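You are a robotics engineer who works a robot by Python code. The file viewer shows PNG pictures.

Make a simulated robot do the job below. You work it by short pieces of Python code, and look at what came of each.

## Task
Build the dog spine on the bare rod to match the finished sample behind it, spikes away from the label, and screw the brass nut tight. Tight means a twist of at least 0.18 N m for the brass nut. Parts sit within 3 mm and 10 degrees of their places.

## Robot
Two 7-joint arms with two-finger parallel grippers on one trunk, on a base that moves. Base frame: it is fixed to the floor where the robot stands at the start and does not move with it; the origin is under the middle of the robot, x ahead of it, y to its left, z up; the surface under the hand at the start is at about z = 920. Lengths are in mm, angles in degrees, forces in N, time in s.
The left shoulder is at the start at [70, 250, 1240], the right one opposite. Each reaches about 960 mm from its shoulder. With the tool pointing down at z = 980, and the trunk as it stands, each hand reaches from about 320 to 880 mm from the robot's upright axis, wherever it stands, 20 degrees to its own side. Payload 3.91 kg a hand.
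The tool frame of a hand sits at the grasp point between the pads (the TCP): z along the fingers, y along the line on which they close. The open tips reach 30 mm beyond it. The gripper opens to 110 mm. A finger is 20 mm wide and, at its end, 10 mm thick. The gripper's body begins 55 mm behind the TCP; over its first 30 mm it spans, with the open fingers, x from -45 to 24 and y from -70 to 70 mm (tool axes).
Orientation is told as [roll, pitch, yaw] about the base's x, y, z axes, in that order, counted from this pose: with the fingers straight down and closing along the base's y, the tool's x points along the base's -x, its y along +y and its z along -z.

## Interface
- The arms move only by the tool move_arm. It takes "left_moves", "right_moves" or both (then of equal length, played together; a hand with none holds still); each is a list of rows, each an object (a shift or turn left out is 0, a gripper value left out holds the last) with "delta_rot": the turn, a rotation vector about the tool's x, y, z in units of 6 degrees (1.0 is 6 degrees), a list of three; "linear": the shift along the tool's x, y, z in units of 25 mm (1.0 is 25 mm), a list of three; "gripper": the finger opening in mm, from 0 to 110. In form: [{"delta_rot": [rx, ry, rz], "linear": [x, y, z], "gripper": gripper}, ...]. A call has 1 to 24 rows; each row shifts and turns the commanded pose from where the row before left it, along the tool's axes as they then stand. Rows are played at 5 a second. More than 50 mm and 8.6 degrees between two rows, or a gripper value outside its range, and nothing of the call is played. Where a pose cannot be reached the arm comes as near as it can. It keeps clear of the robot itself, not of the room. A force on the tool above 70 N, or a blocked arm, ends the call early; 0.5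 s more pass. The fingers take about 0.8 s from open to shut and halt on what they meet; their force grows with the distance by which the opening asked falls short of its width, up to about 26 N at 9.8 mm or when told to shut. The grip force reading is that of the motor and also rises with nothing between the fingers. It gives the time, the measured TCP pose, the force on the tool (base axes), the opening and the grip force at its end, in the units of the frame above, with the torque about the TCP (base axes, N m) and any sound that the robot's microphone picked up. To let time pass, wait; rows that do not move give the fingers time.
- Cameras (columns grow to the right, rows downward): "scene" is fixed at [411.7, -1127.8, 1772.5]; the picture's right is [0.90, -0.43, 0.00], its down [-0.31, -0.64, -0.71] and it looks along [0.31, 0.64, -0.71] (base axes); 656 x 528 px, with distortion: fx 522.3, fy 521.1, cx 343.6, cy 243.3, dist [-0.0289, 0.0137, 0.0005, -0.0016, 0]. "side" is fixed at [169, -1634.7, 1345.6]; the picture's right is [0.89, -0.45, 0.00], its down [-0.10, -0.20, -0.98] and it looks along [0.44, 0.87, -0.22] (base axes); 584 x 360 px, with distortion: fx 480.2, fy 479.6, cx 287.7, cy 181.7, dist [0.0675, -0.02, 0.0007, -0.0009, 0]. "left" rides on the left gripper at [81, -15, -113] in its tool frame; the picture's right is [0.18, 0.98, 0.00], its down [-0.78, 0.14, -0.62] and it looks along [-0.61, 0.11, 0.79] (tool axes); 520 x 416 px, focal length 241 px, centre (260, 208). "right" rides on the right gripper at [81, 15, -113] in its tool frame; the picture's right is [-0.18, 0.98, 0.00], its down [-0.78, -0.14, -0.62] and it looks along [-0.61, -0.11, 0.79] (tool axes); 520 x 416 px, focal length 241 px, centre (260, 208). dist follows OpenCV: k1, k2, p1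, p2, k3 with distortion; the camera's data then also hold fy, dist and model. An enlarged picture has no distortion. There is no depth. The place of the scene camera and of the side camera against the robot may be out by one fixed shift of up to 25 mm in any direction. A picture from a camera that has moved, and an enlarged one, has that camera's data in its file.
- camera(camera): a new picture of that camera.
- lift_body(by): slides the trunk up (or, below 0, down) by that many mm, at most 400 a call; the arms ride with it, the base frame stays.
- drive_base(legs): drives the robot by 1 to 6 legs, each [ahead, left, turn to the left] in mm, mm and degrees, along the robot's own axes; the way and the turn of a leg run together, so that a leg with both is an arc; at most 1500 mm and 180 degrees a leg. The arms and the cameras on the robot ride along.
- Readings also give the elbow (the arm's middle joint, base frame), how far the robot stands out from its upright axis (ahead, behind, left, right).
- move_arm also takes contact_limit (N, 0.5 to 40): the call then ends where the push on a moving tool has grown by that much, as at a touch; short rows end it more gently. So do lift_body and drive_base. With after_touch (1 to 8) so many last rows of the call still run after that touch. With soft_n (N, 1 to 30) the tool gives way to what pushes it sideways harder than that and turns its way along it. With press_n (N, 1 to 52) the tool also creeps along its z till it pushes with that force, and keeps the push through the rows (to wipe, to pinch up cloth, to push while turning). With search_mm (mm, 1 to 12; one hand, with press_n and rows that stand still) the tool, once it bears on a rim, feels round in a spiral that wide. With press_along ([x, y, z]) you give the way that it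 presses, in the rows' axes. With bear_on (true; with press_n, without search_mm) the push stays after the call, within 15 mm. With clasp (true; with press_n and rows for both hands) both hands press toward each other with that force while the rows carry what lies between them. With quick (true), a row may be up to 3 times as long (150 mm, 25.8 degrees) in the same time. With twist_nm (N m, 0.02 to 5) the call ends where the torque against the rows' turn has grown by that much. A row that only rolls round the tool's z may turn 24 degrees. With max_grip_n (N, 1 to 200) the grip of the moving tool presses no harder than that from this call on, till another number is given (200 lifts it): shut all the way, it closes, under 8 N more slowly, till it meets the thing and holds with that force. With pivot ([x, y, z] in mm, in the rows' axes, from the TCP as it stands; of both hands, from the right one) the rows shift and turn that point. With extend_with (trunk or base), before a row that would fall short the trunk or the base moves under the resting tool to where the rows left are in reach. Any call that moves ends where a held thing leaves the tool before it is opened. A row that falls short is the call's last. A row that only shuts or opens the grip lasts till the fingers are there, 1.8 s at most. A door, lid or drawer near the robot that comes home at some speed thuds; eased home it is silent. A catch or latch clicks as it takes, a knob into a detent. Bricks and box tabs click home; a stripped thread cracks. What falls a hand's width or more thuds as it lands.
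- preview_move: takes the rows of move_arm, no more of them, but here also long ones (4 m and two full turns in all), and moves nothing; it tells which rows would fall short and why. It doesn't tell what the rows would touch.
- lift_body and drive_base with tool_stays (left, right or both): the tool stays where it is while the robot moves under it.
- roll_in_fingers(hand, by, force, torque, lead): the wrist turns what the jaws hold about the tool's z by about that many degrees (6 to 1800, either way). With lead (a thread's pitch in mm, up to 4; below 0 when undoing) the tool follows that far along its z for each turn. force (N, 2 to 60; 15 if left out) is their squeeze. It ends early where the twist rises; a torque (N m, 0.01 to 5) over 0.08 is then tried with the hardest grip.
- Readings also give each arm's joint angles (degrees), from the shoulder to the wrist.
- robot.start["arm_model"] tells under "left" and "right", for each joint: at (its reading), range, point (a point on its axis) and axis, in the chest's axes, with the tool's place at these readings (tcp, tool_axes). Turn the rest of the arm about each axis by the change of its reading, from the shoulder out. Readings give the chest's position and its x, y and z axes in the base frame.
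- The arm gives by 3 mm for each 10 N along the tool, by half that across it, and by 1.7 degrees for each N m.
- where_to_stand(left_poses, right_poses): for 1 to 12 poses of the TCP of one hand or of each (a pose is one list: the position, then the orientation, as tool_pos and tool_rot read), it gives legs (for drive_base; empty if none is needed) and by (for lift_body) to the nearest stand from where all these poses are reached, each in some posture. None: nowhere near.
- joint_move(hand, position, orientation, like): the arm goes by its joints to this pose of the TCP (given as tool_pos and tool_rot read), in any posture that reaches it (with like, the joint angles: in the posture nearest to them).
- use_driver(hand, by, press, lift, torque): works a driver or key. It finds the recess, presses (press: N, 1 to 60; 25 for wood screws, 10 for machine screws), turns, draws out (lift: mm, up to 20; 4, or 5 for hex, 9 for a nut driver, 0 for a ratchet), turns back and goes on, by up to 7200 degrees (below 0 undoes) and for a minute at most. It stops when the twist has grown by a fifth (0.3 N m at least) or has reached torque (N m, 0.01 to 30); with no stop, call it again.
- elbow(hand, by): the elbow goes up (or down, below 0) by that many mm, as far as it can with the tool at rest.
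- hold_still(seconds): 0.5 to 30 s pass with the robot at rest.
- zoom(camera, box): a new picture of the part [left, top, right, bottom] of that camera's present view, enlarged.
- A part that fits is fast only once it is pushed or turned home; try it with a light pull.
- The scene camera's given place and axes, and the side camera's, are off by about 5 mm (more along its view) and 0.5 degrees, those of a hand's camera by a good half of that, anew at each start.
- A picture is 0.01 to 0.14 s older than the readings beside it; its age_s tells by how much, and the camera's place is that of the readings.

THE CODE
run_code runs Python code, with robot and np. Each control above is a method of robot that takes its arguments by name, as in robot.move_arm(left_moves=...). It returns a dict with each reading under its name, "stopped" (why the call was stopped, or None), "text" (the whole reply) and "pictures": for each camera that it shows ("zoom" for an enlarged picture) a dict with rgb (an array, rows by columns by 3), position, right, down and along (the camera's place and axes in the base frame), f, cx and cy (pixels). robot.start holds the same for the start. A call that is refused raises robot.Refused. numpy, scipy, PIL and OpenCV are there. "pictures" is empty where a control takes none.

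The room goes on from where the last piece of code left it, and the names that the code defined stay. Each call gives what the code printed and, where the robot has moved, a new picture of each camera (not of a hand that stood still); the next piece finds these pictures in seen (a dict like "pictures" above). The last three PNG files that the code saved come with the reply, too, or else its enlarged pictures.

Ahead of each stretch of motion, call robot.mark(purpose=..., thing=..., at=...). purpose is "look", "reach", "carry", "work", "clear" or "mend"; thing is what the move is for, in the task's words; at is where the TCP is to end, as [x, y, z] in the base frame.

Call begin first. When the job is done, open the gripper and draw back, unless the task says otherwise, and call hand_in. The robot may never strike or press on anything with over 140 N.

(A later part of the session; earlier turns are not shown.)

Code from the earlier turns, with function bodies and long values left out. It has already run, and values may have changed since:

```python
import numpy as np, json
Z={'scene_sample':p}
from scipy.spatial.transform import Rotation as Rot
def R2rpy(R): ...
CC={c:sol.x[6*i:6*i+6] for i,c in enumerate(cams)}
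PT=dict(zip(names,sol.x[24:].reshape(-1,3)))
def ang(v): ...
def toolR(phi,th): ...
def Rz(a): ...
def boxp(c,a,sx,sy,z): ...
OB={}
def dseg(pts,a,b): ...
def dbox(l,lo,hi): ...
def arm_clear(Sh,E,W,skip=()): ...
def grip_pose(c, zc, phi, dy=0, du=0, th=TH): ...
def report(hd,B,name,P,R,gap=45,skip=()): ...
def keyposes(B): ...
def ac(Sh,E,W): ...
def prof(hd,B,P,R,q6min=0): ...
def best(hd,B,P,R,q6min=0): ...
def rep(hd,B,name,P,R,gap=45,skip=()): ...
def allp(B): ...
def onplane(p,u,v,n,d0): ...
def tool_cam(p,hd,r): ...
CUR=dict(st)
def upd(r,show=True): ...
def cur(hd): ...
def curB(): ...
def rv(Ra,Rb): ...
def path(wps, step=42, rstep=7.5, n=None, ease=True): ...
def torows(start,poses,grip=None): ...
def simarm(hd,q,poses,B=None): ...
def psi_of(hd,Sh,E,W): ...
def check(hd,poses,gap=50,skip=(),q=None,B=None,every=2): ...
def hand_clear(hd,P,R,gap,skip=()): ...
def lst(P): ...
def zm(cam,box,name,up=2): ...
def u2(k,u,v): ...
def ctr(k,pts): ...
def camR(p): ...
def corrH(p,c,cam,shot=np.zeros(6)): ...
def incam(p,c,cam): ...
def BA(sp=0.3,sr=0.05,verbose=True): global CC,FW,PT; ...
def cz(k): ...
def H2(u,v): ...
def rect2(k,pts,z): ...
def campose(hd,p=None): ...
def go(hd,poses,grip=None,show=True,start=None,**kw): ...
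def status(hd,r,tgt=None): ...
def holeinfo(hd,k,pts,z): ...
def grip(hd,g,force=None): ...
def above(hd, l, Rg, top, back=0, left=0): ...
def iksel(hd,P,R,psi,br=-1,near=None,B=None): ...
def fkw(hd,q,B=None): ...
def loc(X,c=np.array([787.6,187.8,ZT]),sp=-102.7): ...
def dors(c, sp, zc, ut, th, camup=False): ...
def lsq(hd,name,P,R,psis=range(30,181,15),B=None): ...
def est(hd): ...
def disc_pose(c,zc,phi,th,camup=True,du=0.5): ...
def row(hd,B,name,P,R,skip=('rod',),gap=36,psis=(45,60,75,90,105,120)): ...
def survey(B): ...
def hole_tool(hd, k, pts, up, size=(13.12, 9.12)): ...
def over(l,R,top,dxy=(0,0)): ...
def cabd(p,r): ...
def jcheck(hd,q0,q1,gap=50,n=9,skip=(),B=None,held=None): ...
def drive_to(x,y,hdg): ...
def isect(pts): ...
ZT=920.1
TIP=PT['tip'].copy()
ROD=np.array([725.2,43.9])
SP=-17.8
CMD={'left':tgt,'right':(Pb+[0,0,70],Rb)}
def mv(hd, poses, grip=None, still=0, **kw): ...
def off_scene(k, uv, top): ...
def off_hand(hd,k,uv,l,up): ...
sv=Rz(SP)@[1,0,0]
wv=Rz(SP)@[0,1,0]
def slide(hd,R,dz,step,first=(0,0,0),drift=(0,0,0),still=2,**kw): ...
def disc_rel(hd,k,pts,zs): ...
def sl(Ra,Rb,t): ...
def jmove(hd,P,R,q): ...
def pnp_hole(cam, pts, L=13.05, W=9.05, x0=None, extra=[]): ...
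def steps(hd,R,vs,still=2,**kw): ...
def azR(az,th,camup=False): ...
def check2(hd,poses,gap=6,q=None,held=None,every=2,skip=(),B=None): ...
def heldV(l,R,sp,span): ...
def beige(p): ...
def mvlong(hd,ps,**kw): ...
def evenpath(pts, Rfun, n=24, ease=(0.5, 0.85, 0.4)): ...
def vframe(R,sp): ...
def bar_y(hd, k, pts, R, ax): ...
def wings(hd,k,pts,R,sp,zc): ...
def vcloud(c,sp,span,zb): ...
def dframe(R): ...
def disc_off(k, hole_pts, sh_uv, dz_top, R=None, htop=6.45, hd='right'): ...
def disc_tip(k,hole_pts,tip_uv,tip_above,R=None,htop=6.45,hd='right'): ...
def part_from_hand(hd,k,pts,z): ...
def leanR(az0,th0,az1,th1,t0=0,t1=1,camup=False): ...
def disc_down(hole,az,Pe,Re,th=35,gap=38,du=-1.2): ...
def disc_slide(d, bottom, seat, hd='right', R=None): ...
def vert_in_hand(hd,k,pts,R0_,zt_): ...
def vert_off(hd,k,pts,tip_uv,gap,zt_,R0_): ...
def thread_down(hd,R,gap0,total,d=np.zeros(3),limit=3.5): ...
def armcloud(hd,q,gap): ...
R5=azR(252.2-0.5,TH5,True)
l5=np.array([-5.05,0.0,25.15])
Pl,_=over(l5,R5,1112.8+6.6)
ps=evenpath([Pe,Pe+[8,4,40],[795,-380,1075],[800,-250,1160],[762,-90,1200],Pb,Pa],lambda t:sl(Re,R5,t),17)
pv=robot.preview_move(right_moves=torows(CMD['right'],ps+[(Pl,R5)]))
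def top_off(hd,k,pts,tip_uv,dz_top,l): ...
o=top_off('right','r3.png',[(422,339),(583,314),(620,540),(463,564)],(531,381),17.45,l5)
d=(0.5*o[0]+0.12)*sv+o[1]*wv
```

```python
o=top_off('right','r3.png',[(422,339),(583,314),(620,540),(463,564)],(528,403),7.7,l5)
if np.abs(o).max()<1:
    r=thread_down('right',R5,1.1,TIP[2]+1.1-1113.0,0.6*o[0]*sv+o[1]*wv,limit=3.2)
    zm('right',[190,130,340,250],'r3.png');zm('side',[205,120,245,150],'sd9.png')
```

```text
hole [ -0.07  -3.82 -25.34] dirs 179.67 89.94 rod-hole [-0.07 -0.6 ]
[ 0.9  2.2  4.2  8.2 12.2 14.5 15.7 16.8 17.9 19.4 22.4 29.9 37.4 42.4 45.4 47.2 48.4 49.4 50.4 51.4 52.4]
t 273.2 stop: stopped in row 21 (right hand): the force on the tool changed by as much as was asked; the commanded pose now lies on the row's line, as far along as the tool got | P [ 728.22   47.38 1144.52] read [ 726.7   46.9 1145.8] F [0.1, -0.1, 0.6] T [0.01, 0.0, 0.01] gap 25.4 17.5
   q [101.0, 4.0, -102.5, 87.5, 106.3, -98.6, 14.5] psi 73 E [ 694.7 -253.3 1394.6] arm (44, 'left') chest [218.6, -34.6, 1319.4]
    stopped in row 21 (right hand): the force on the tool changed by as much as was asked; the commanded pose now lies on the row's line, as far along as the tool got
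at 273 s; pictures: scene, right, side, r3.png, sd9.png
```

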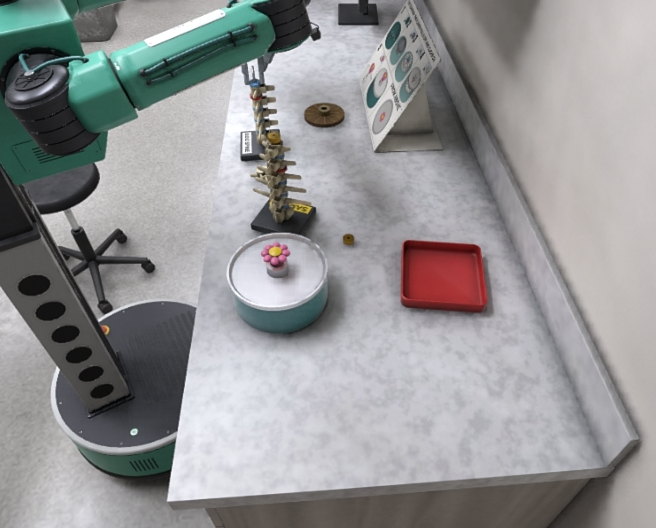

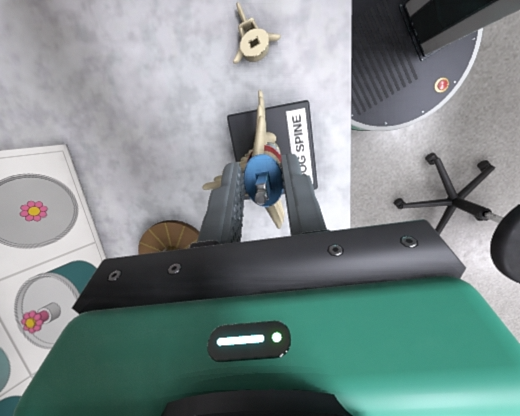

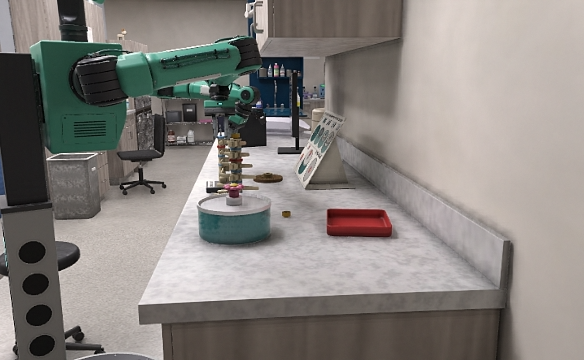

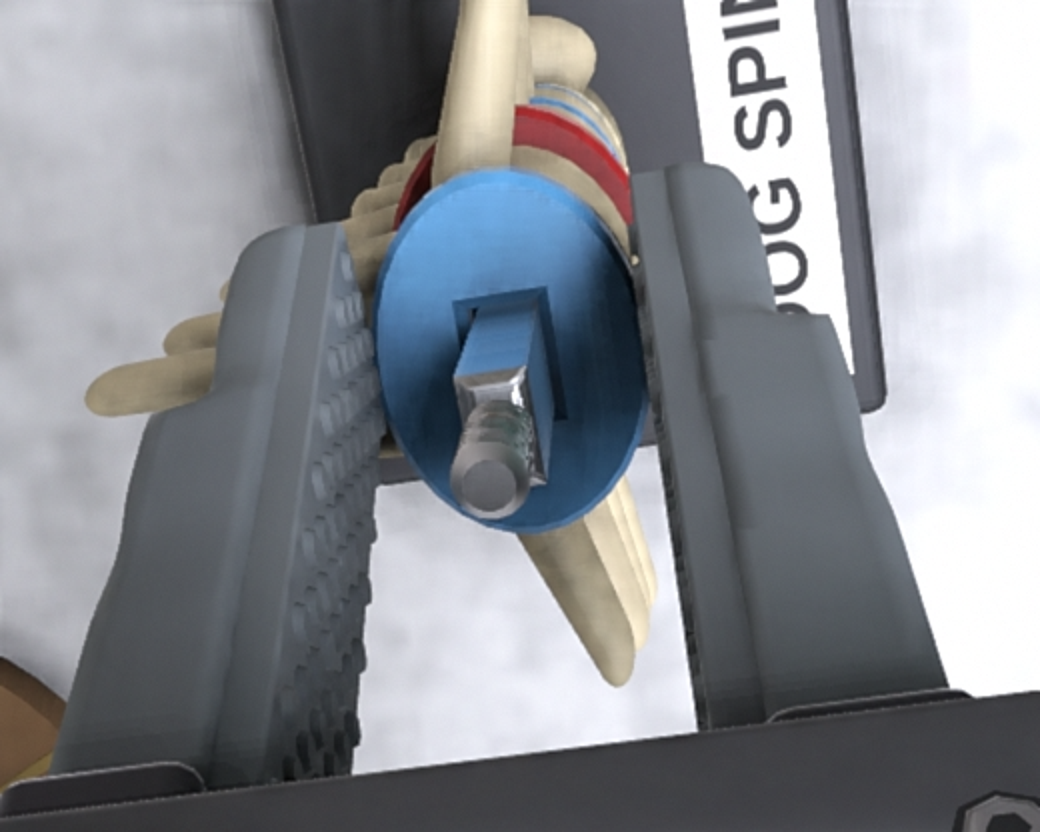

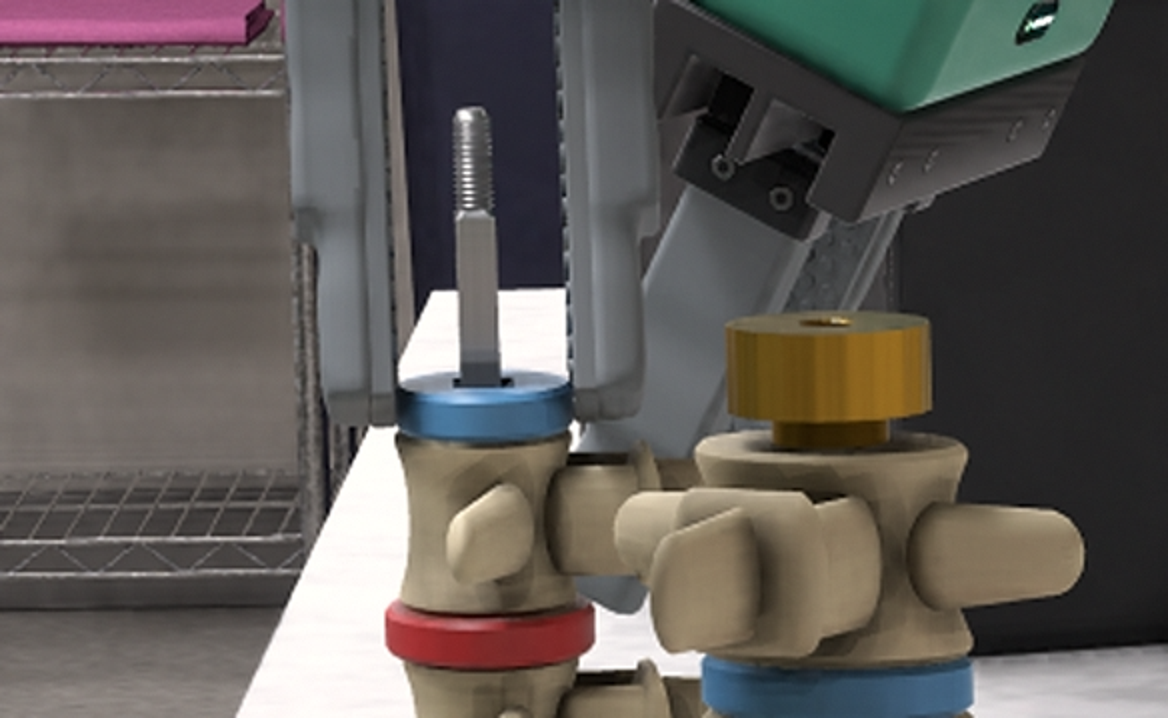

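```python
zm('right',[215,0,302,70],'r7.png')
a=np.radians(np.arange(0,360,30));OB['stack']=np.r_[OB['stack'],np.c_[ROD[0]+17*np.cos(a),ROD[1]+17*np.sin(a),np.full(12,1120.)]]
LEFTC=OB.pop('left')
B=curB();print(B)
for hd in ('left','right'):
    for cu in (True,False):
        for th in (0,8,18):
            Pg,Rg=dors(PT['v5'],-92,ZT+5,37.8,th,cu);row(hd,B,f'{hd[0]} cu{cu} th{th}',Pg,Rg,gap=22,skip=('v65',),psis=(15,30,45,60,75,90,105))
for cu in (True,False):
    for th in (0,8,18):
        R_=azR(162.2,th,cu);l_=R_.T@Rz(SP)@np.array([-37.8-30*np.sin(np.radians(th)),0,-8.3]);row('left',B,f'rod cu{cu} th{th}',over(l_,R_,TIP[2]+36)[0],R_,gap=6,skip=('rod','stack'),psis=(15,30,45,60,75,90,105))
```

```text
(218.6, -34.6, 5.0, 1319.4)
   l cuTrue th0   (24, 'stack')         -  70s  63r  40r  19r   8r   7s [  87   -2 -113   91   86  -67   -2]
   l cuTrue th8   (41, 'sample')        -    -  41s  41s  27r  12r  11s [  86   -6 -113   87   87  -75   -2]
   l cuTrue th18  (6, 'sample')         -    -    -   6s   6s   6s   6s [  85  -12 -114   81   88  -85   -2]
   l cuFalse th0  (27, 'sample')        -  70s    -    -    -    -    - [ 112  -21 -141   91  124  -35  167]
   l cuFalse th8  (9, 'sample')         -    -    -    -    -    -    - None
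   l cuFalse th18 (-7, 'sample')        -    -    -    -    -    -    - None
   r cuTrue th0   (7, 'stack')          -    -    -    -    -    -    - None
   r cuTrue th8   (31, 'stack')         -    -    -    -    -    - -50s [ 55  42 -78 118  63 -83 170]
   r cuTrue th18  (6, 'sample')         -    -    -    -    - -50s -51s [ 69  48 -96 119  70 -61 170]
   r cuFalse th0  (13, 'sample')        -    -  37s  13s -15s -43s -50s [  88   34 -116  116   76  -67    2]
   r cuFalse th8  (2, 'sample')         -    -  13s  -7s -29s -50s -50s [  87   39 -116  118   74  -58    0]
   r cuFalse th18 (-16, 'sample')       -    -    - -36s -50s -50s -51s [  86   44 -117  119   74  -48   -5]
   rod cuTrue th0 (235, 'rodbase')      - 185r 185r 185r 185r 181r 168r [ 108   20 -101   97  106  -84   52]
   rod cuTrue th8 (234, 'rodbase')      - 190r 190r 190r 188r 180r 165r [ 107   17 -101   91  112  -90   48]
   rod cuTrue th18 (233, 'rodbase')      - 196r 196r 195r 189r 177r    - [ 105   14 -101   83  118  -97   44]
   rod cuFalse th0 (235, 'rodbase')      - 185r 185r 185r 185r 181r 168r [ 108   20 -101   97  106  -84 -128]
   rod cuFalse th8 (234, 'rodbase')      - 190r 190r 190r 188r 180r 165r [ 107   17 -101   91  112  -90 -132]
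   rod cuFalse th18 (233, 'rodbase')      - 196r 196r 195r 189r 177r    - [ 105   14 -101   83  118  -97 -136]
at 273 s; pictures: r7.png
```

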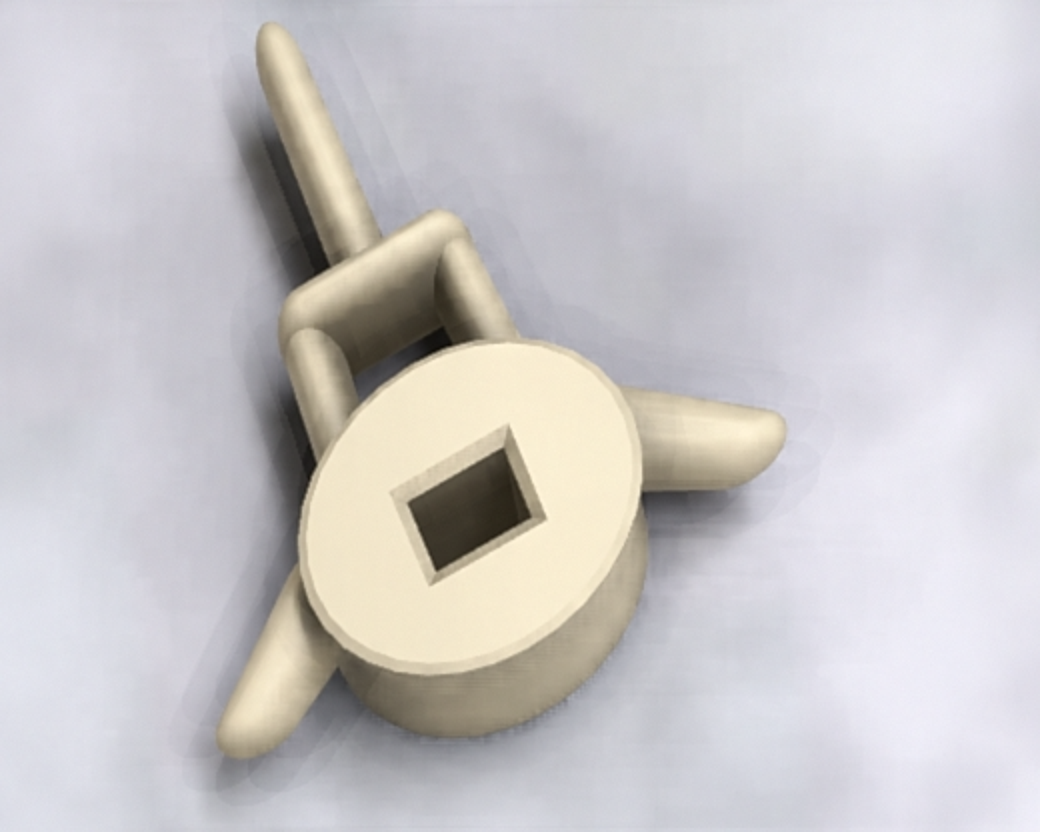

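```python
pts=[(388,493),(510,423),(547,519),(431,586)]
hole65,_,_=part_from_hand('right','r7.png',pts,946.7)
Pe,Re=est('right');cam=incam(Z['r7.png'],CC['R'],'R');up_=Re.T@[0,0,1]
tipS=Pe+Re@onplane(cam,*H2(268,22),up_,928-Pe[2]);print(ang(tipS-hole65),np.linalg.norm((tipS-hole65)[:2]))
TH6=5
PgL,RgL=dors(np.array([683.0,-80.8]),-92,ZT+5.3,37.8,TH6,True)
PL,RL=est('left');print(PL,R2rpy(RL),ang(RL[:,0]))
qL=np.array(CUR['left_joint angles'])
for Pw,az in (([610,20,1150],50),([600,-40,1130],70),([640,-100,1100],88)):
    Rw=azR(az,TH6,True);qw=iksel('left',np.array(Pw,float),Rw,45)
    if qw is not None: jcheck('left',qL,qw,30)
```

```text
hole [682.93 -81.76 946.7 ] size 13.23 9.07 dirs 177.5 88.0
-93.458209497744 52.50013249187665
[ 821.69  216.81 1091.23] [ -0.01 -27.08 142.55] -37.445639012180095
from [  87.   26.  -93.   77.   92. -111. -172.] to [ 129.   10. -123.  124.  111.  -55.  -40.]
0.00 [ 819.  219. 1095.] hand (111, 'stack') arm (173, 'rod') cab 138 tilt 27 
0.12 [ 815.  170. 1117.] hand (78, 'stack') arm (151, 'rod') cab 112 tilt 20 
0.25 [ 802.  125. 1135.] hand (48, 'stack') arm (138, 'rod') cab 97 tilt 15 
0.38 [ 780.   86. 1149.] hand (22, 'stack') arm (133, 'rod') cab 103 tilt 11 
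0.50 [ 752.   55. 1158.] hand (5, 'stack') arm (134, 'rod') cab 118 tilt 9 
0.62 [ 719.   33. 1162.] hand (6, 'rod') arm (140, 'rod') cab 142 tilt 7 
0.75 [ 684.   20. 1161.] hand (24, 'stack') arm (148, 'rod') cab 172 tilt 7 
0.88 [ 647.   17. 1157.] hand (41, 'stack') arm (158, 'rod') cab 205 tilt 6 
1.00 [ 610.   22. 1151.] hand (70, 'stack') arm (169, 'rod') cab 239 tilt 5 
from [  87.   26.  -93.   77.   92. -111. -172.] to [ 126.    1. -120.  118.  113.  -56.  -16.]
0.00 [ 819.  219. 1095.] hand (111, 'stack') arm (173, 'rod') cab 138 tilt 27 
0.12 [ 815.  160. 1115.] hand (70, 'stack') arm (146, 'rod') cab 113 tilt 20 
0.25 [ 801.  105. 1132.] hand (45, 'stack') arm (132, 'rod') cab 99 tilt 15 
0.38 [ 778.   57. 1144.] hand (4, 'stack') arm (129, 'rod') cab 99 tilt 11 
0.50 [ 748.   17. 1151.] hand (3, 'stack') arm (134, 'rod') cab 112 tilt 8 
0.62 [ 713.  -13. 1153.] hand (12, 'stack') arm (144, 'rod') cab 135 tilt 6 
0.75 [ 675.  -32. 1149.] hand (41, 'stack') arm (155, 'rod') cab 164 tilt 6 
0.88 [ 637.  -40. 1142.] hand (66, 'stack') arm (166, 'rod') cab 196 tilt 5 
1.00 [ 600.  -38. 1132.] hand (85, 'stack') arm (176, 'rod') cab 230 tilt 5 
from [  87.   26.  -93.   77.   92. -111. -172.] to [ 120.   -7. -121.  104.  117.  -57.   -3.]
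0.00 [ 819.  219. 1095.] hand (111, 'stack') arm (173, 'rod') cab 138 tilt 27 
0.12 [ 818.  155. 1108.] hand (67, 'stack') arm (144, 'rod') cab 117 tilt 21 
0.25 [ 807.   96. 1119.] hand (45, 'stack') arm (125, 'rod') cab 104 tilt 16 
0.38 [ 788.   42. 1127.] hand (5, 'stack') arm (119, 'rod') cab 100 tilt 12 
0.50 [ 763.   -4. 1131.] hand (1, 'stack') arm (122, 'rod') cab 105 tilt 9 
0.62 [ 734.  -42. 1130.] hand (18, 'stack') arm (131, 'rod') cab 118 tilt 7 
0.75 [ 702.  -70. 1124.] hand (49, 'stack') arm (142, 'rod') cab 139 tilt 6 
0.88 [ 670.  -89. 1114.] hand (79, 'stack') arm (149, 'sample') cab 164 tilt 5 
1.00 [ 641.  -98. 1102.] hand (86, 'stack') arm (136, 'sample') cab 191 tilt 5
at 273 s; pictures: none, as the robot has not moved
```

```python
PpL=PgL-RgL[:,2]*48
def RLfun(t): return azR(142.55+125.45*t+180-360,0,True)
RL0=RL
def RLf(t,az1=88):
    az=-37.45+(az1+37.45)*t
    # camera azimuth az; lean goes from -27 (camera outward) to TH6
    th=-27.08+(TH6+27.08)*min(1,t*1.6)
    return toolR(az,th)
print(Rot.from_matrix(RLf(0)@RL.T).as_rotvec(degrees=True))
psL=evenpath([PL,[730,185,1130],[625,90,1140],[610,-30,1120],[655,-112,1060],PpL],RLf,20)
q=check2('left',psL+[(PgL,RgL)],30,every=1)
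```

```text
[-0.01  0.    0.  ]
rows 20 largest step [29.48  7.23]
0 [ 809.  214. 1098.] hand (103, 'stack') arm (171, 'rod') cab 137 W psi 89 [  86   28  -92   79   93 -111 -167] err 0.0 
1 [ 783.  207. 1111.] hand (91, 'stack') arm (166, 'rod') cab 129 W psi 91 [  86   31  -90   86   96 -109 -156] err 0.0 
2 [ 758.  198. 1122.] hand (78, 'stack') arm (161, 'rod') cab 128 W psi 92 [  87   34  -88   93   99 -107 -145] err 0.0 
3 [ 732.  186. 1130.] hand (68, 'stack') arm (154, 'rod') cab 136 W psi 93 [  86   37  -87  100  100 -104 -135] err 0.0 
4 [ 706.  172. 1133.] hand (63, 'stack') arm (147, 'rod') cab 151 W psi 93 [  86   39  -86  106  100 -101 -123] err 0.0 
5 [ 682.  156. 1136.] hand (63, 'stack') arm (143, 'rod') cab 169 W psi 94 [  86   39  -85  112  100  -98 -112] err 0.0 
6 [ 659.  137. 1138.] hand (60, 'rod') arm (141, 'rod') cab 188 W psi 94 [  87   39  -85  117   98  -95 -100] err 0.0 
7 [ 639.  116. 1139.] hand (61, 'rod') arm (142, 'rod') cab 208 W psi 93 [ 87  38 -86 122  96 -93 -88] err 0.0 
8 [ 625.   90. 1140.] hand (65, 'rod') arm (144, 'rod') cab 225 W psi 93 [ 88  34 -86 124  94 -92 -75] err 0.0 
9 [ 619.   61. 1138.] hand (68, 'stack') arm (144, 'rod') cab 235 C psi 92 [ 88  29 -87 125  91 -92 -64] err 0.0 
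10 [ 615.   32. 1134.] hand (70, 'stack') arm (146, 'rod') cab 242 W psi 92 [ 89  24 -88 124  89 -93 -52] err 0.0 
11 [ 612.    4. 1129.] hand (71, 'stack') arm (144, 'rod') cab 242 W psi 91 [ 89  18 -90 122  87 -94 -42] err 0.0 
12 [ 610.  -25. 1121.] hand (76, 'stack') arm (136, 'rod') cab 236 W psi 91 [ 89  13 -90 119  86 -94 -33] err 0.0 
13 [ 614.  -52. 1111.] hand (82, 'stack') arm (123, 'rod') cab 227 W psi 91 [ 88   9 -91 115  85 -94 -26] err 0.0 
14 [ 625.  -76. 1098.] hand (85, 'stack') arm (106, 'rod') cab 217 W psi 91 [ 86   6 -92 110  84 -94 -21] err 0.0 
15 [ 639.  -96. 1082.] hand (81, 'sample') arm (89, 'rod') cab 210 W psi 92 [ 85   3 -93 105  83 -93 -16] err 0.0 
16 [ 654. -111. 1061.] hand (67, 'sample') arm (70, 'rod') cab 209 W psi 92 [ 83   1 -94 100  82 -92 -12] err 0.0 
17 [ 667. -120. 1037.] hand (59, 'sample') arm (50, 'rod') cab 217 W psi 92 [ 81  -1 -96  96  80 -91  -8] err 0.0 
18 [ 677. -125. 1014.] hand (45, 'v65') arm (33, 'rod') cab 229 W psi 93 [ 79  -1 -97  92  79 -89  -5] err 0.0 
19 [ 681. -125. 1003.] hand (36, 'v65') arm (26, 'rod') cab 236 W psi 93 [ 78  -2 -97  91  78 -89  -3] err 0.0 
20 [ 682. -121.  955.] hand (14, 'v65') arm (10, 'rod') cab 279 W psi 93 [  75   -2 -100   89   75  -85   -4] err 0.0
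at 273 s; pictures: none, as the robot has not moved
```

```python
zm('scene',[328,222,368,254],'s8.png');zm('side',[266,203,306,227],'sd8.png')
Pe,Re=est('right');CMD['right']=(Pe,Re);CMD['left']=(PL,RL)
NUT=PT['nut'].copy();RN=azR(252,0,True);PgN=np.array([NUT[0],NUT[1],ZT+4+30]);PpN=PgN+[0,0,42]
psR=evenpath([Pe,Pe-40*wv+[0,0,22],[770,-100,1165],[808,-260,1110],[790,-370,1030],PpN],lambda t:sl(Re,RN,np.clip((t-0.05)/0.7,0,1)),15)
W1=np.array([613,10,1133.]);t1=0.62
psL=[(PL,RL)]*3+evenpath([PL,[730,185,1130],[628,92,1140],W1],lambda t:RLf(t*t1),12)
print('right');qR=check2('right',psR+[(PgN,RN)],38,every=2,skip=())
print('left');q1=check2('left',psL,34,every=2)
from scipy.spatial import cKDTree
sR=simarm('right',CUR['right_joint angles'],psR);sL=simarm('left',CUR['left_joint angles'],psL)
print('between',[round(cKDTree(armcloud('right',a[0],38)).query(armcloud('left',b[0],38))[0].min()) for a,b in zip(sR,sL)])
qp=iksel('left',PpL,RgL,48,near=q1);jcheck('left',q1,qp,30)
q=check2('left',[(PpL,RgL),(PgL,RgL)],22,q=qp,every=1)
```

```text
rows 15 largest step [38.17  2.11]
rows 12 largest step [30.75  7.82]
right
0 [ 720.   33. 1156.] hand (7, 'stack') arm (127, 'rod') cab 40 E psi 74 [ 102    6 -102   90  107  -99   15] err 0.0 
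2 [ 732.  -36. 1167.] hand (42, 'stack') arm (139, 'rod') cab 69 F psi 75 [ 103   18 -102   99  105  -97   12] err 0.0 
4 [ 771. -102. 1165.] hand (101, 'stack') arm (165, 'sample') cab 45 F psi 77 [ 103   28 -102  101  101  -94    4] err 0.0 
6 [ 793. -172. 1149.] hand (109, 'sample') arm (148, 'sample') cab 58 W psi 79 [ 102   38 -103  103   97  -90   -4] err 0.0 
8 [ 807. -241. 1119.] hand (73, 'sample') arm (129, 'sample') cab 83 W psi 80 [  99   48 -104  104   94  -85  -12] err 0.0 
10 [ 804. -308. 1083.] hand (54, 'sample') arm (115, 'sample') cab 126 W psi 81 [  96   58 -105  105   91  -79  -20] err 0.0 
12 [ 791. -366. 1035.] hand (52, 'sample') arm (101, 'sample') cab 191 W psi 79 [  93   64 -108  105   87  -75  -26] err 0.0 
14 [ 777. -388.  996.] hand (32, 'nut') arm (89, 'sample') cab 238 W psi 76 [  89   66 -110  105   84  -70  -28] err 0.0 
15 [ 777. -388.  954.] hand (5, 'nut') arm (76, 'sample') cab 276 W psi 74 [  85   64 -111  102   82  -66  -27] err 0.0 
left
0 [ 822.  217. 1091.] hand (108, 'stack') arm (172, 'rod') cab 140 W psi 90 [  85   26  -91   76   90 -113 -172] err 0.0 
2 [ 822.  217. 1091.] hand (108, 'stack') arm (172, 'rod') cab 140 W psi 90 [  85   26  -91   76   90 -113 -172] err 0.0 
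4 [ 782.  207. 1112.] hand (89, 'stack') arm (166, 'rod') cab 128 W psi 93 [  85   32  -87   87   95 -111 -155] err 0.0 
6 [ 728.  184. 1130.] hand (65, 'stack') arm (154, 'rod') cab 139 W psi 95 [  84   37  -84  101   99 -105 -132] err 0.0 
8 [ 677.  151. 1137.] hand (62, 'stack') arm (143, 'rod') cab 174 W psi 96 [  84   39  -82  114   98  -99 -108] err 0.0 
10 [ 635.  106. 1140.] hand (61, 'rod') arm (143, 'rod') cab 215 W psi 96 [ 85  36 -83 123  94 -95 -81] err 0.0 
12 [ 616.   48. 1137.] hand (69, 'stack') arm (147, 'rod') cab 240 C psi 95 [ 86  27 -85 125  88 -95 -56] err 0.0 
14 [ 613.   10. 1133.] hand (67, 'stack') arm (145, 'rod') cab 241 W psi 94 [ 87  19 -87 123  86 -97 -42] err 0.0 
between [69, 96, 121, 141, 161, 184, 217, 245, 274, 301, 320, 325, 320, 309, 302]
from [ 87.  19. -87. 123.  86. -97. -42.] to [ 107.  -13. -127.   91.  110.  -56.   -5.]
0.00 [ 613.   10. 1133.] hand (68, 'stack') arm (145, 'rod') cab 241 tilt 5 
0.12 [ 611.  -16. 1116.] hand (72, 'stack') arm (130, 'rod') cab 233 tilt 3 
0.25 [ 610.  -40. 1099.] hand (71, 'rod') arm (118, 'rod') cab 228 tilt 4 
0.38 [ 612.  -60. 1081.] hand (66, 'rod') arm (108, 'rod') cab 227 tilt 6 
0.50 [ 616.  -77. 1063.] hand (67, 'rod') arm (101, 'rod') cab 226 tilt 7 
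0.62 [ 626.  -92. 1046.] hand (67, 'stack') arm (96, 'rod') cab 212 tilt 7 
0.75 [ 639. -104. 1029.] hand (54, 'v65') arm (86, 'sample') cab 201 tilt 7 
0.88 [ 658. -115. 1015.] hand (42, 'v65') arm (72, 'sample') cab 193 tilt 6 
1.00 [ 682. -123. 1005.] hand (37, 'v65') arm (63, 'sample') cab 190 tilt 5 
0 [ 681. -125. 1003.] hand (35, 'v65') arm (60, 'sample') cab 189 E psi 48 [ 107  -13 -127   91  110  -56   -5] err 0.0 
1 [ 682. -121.  955.] hand (10, 'v65') arm (52, 'sample') cab 189 E psi 48 [ 102  -15 -131   89  107  -53   -5] err 0.0
at 273 s; pictures: s8.png, sd8.png
```

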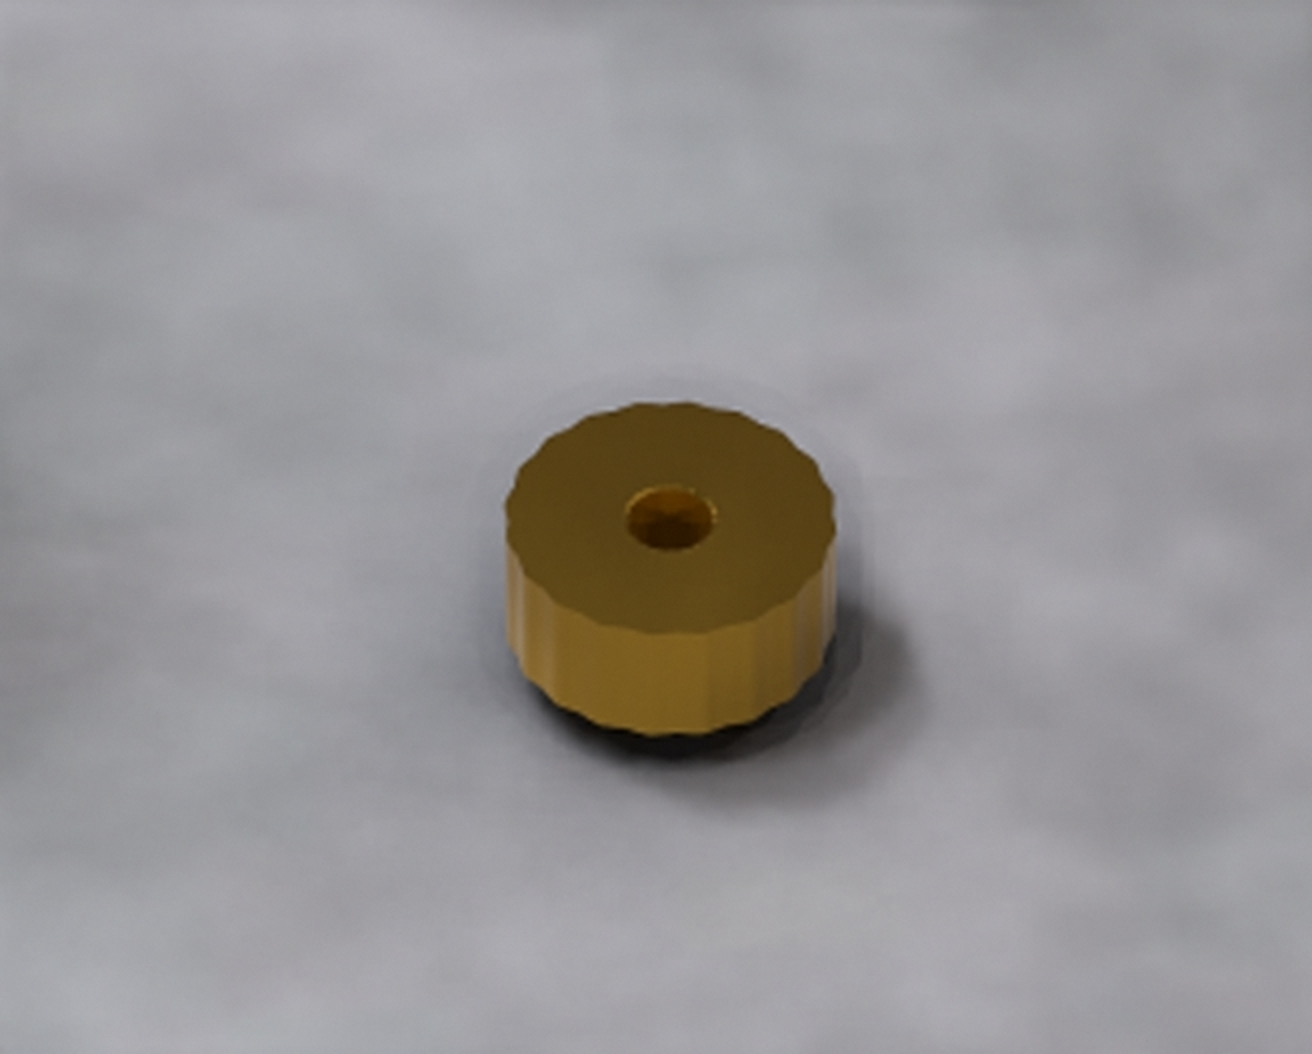

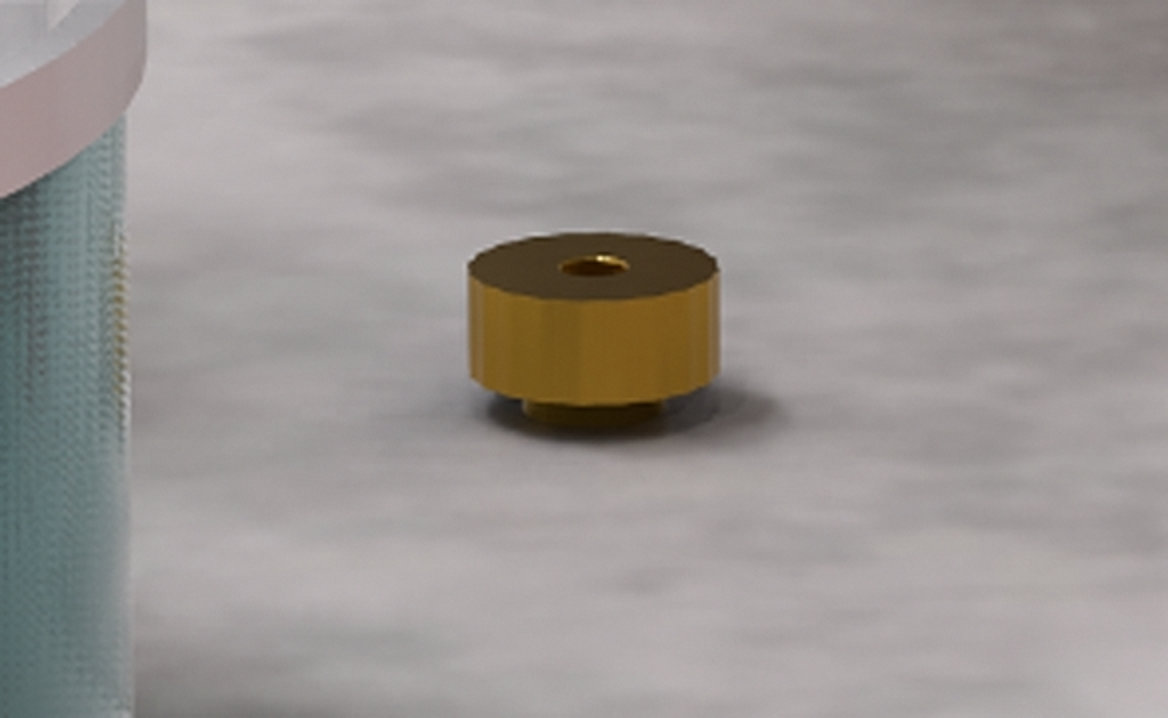

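```python
def mv2(psL,psR,gL=None,gR=None,**kw):
    r=upd(robot.move_arm(left_moves=torows(CMD['left'],psL,gL),right_moves=torows(CMD['right'],psR,gR),**kw),False)
    status('left',r,psL[-1]);status('right',r,psR[-1]);CMD['left']=psL[-1];CMD['right']=psR[-1];return r
robot.mark(purpose='clear',thing='last blue disc',at=lst(psR[1][0]))
r=grip('right',36)
robot.mark(purpose='reach',thing='brass nut',at=lst(PgN))
r=mv2(psL,psR,gL=30,gR=[36]*4+[40]*11)
zm('side',[205,120,245,150],'sd9.png');zm('right',[200,70,330,174],'r1.png')
```

```text
t 273.9 stop: None | P [ 726.14   46.91 1143.96] read [ 726.9   48.  1144.6] F [-0.8, -0.2, 0.2] T [0.01, -0.01, -0.01] gap 35.7 0.0
   q [101.0, 3.9, -102.5, 87.5, 106.3, -98.6, 14.6] psi 73 E [ 694.7 -253.3 1394.6] arm (119, 'rod') chest [218.6, -34.7, 1319.5]
t 277.7 stop: None | P [ 611.02    7.87 1133.76] read [ 611.1    8.  1133.6] F [-0.7, 0.4, 1.1] T [-0.01, 0.0, 0.03] gap 29.6 0.0
   err cam [-1.98 -2.13  0.76] [ 0.1  -0.16 -0.11] err read [-1.9 -2.   0.6] [ 0.03 -0.18 -0.14]
   q [96.2, 19.5, -95.4, 123.8, 89.5, -87.7, -40.7] psi 84 E [ 631.1  368.1 1360.1] arm (154, 'rod') chest [217.9, -37.5, 1322.9]
t 277.7 stop: None | P [ 776.71 -388.76  995.61] read [ 775.9 -390.   995.9] F [-1.0, -0.4, -0.4] T [0.05, 0.01, 0.01] gap 39.6 0.0
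   err cam [-0.05 -0.3  -0.49] [ 0.03 -0.11 -0.32] err read [-0.85 -1.53 -0.2 ] [-0.06 -0.19 -0.3 ]
   q [88.0, 66.4, -108.0, 105.5, 83.3, -70.9, -26.4] psi 77 E [ 512.9 -620.6 1314.3] arm (89, 'sample') chest [217.9, -37.5, 1322.9]
at 278 s; pictures: scene, right, left, side, sd9.png, r1.png
```

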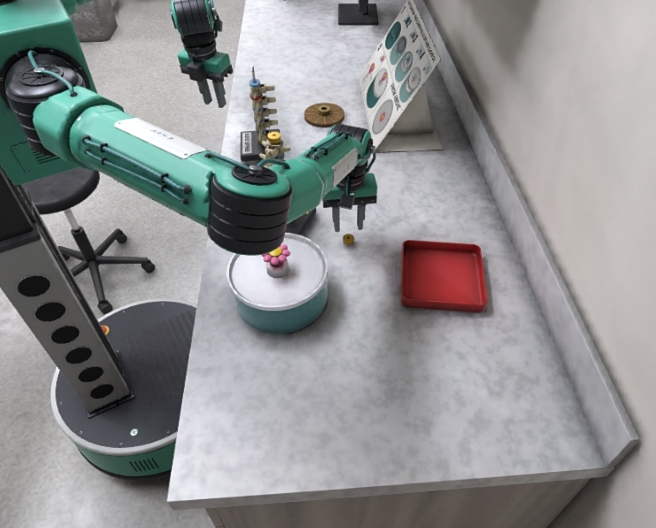

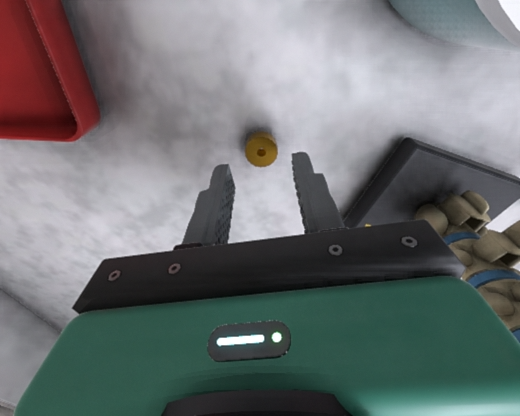

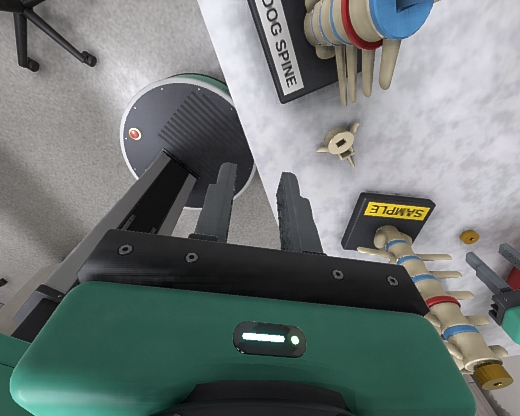

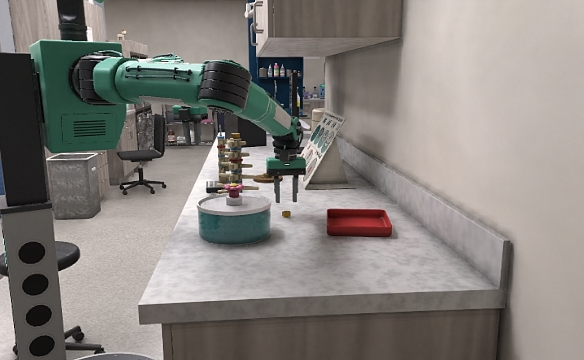

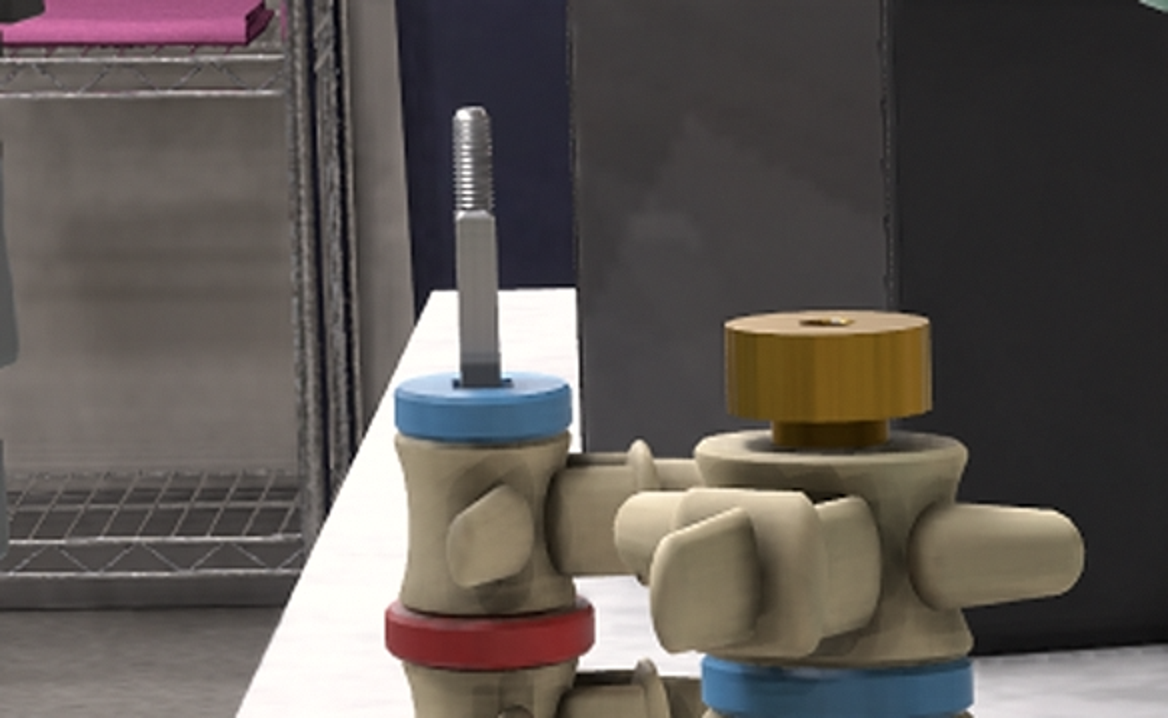

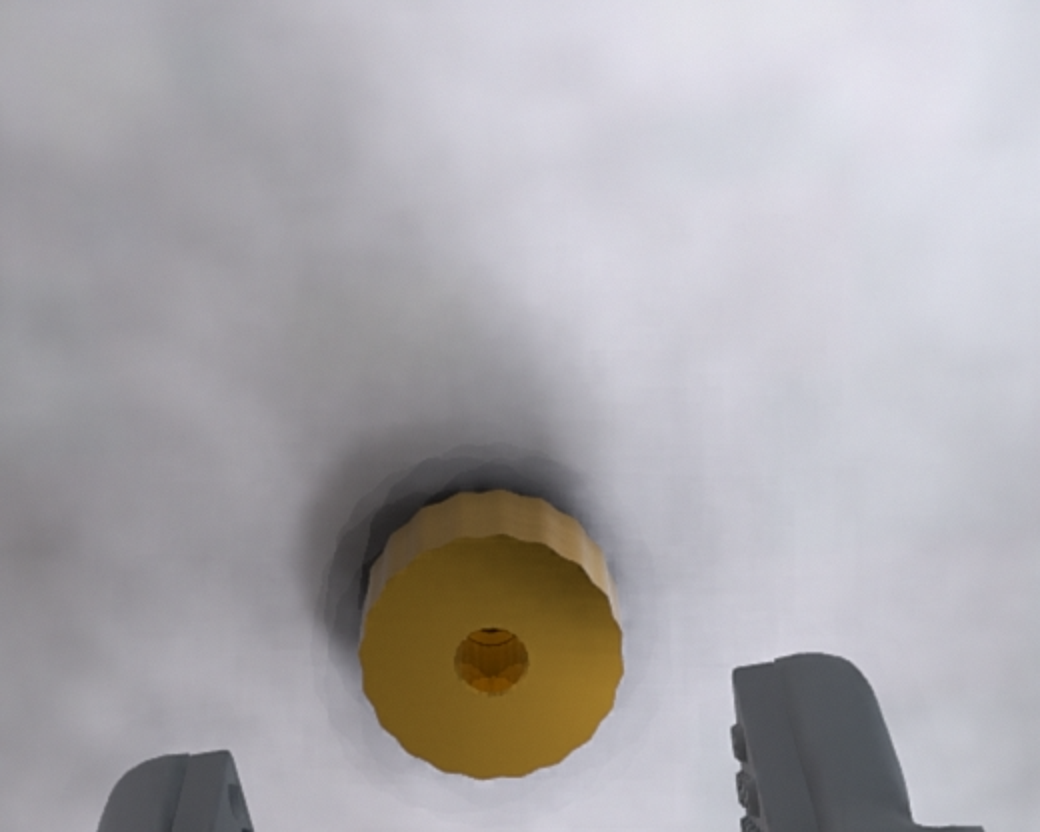

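```python
q1=np.array(CUR['left_joint angles']);qp=iksel('left',PpL,RgL,48,near=q1);jcheck('left',q1,qp,30,n=7)
OBr=armcloud('right',CUR['right_joint angles'],40)
print([round(cKDTree(OBr).query(armcloud('left',(1-t)*q1+t*qp,30))[0].min()) for t in np.linspace(0,1,5)])
robot.mark(purpose='reach',thing='top vertebra',at=lst(PgL))
r=jmove('left',PpL,RgL,qp)
zm('left',[190,55,330,167],'l1.png');zm('right',[217,112,304,182],'r1.png')
```

```text
from [ 96.  20. -95. 124.  90. -88. -41.] to [ 107.  -13. -127.   91.  110.  -55.   -5.]
0.00 [ 609.   11. 1137.] hand (72, 'stack') arm (158, 'rod') cab 245 tilt 5 
0.17 [ 612.  -18. 1114.] hand (70, 'stack') arm (137, 'rod') cab 232 tilt 4 
0.33 [ 618.  -44. 1090.] hand (65, 'rod') arm (119, 'rod') cab 226 tilt 5 
0.50 [ 627.  -67. 1066.] hand (60, 'rod') arm (106, 'rod') cab 221 tilt 6 
0.67 [ 640.  -88. 1043.] hand (62, 'stack') arm (99, 'rod') cab 206 tilt 6 
0.83 [ 659. -106. 1022.] hand (47, 'v65') arm (82, 'sample') cab 195 tilt 6 
1.00 [ 682. -123. 1005.] hand (37, 'v65') arm (63, 'sample') cab 189 tilt 5 
[302, 247, 203, 167, 147]
t 279.6 stop: None | P [ 681.99 -125.77 1003.7 ] read [ 682.4 -124.7 1004.2] F [-0.3, 0.0, -0.1] T [0.01, -0.02, -0.04] gap 29.6 0.0
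   err cam [ 0.54 -0.4   0.6 ] [0.21 0.07 0.09] err read [0.96 0.67 1.1 ] [ 0.1   0.1  -0.09]
   q [105.0, -11.0, -124.5, 92.0, 106.3, -58.5, -3.8] psi 52 E [ 647.9  158.6 1411.7] arm (60, 'sample') chest [216.9, -38.4, 1321.9]
at 280 s; pictures: scene, left, side, l1.png, r1.png
```

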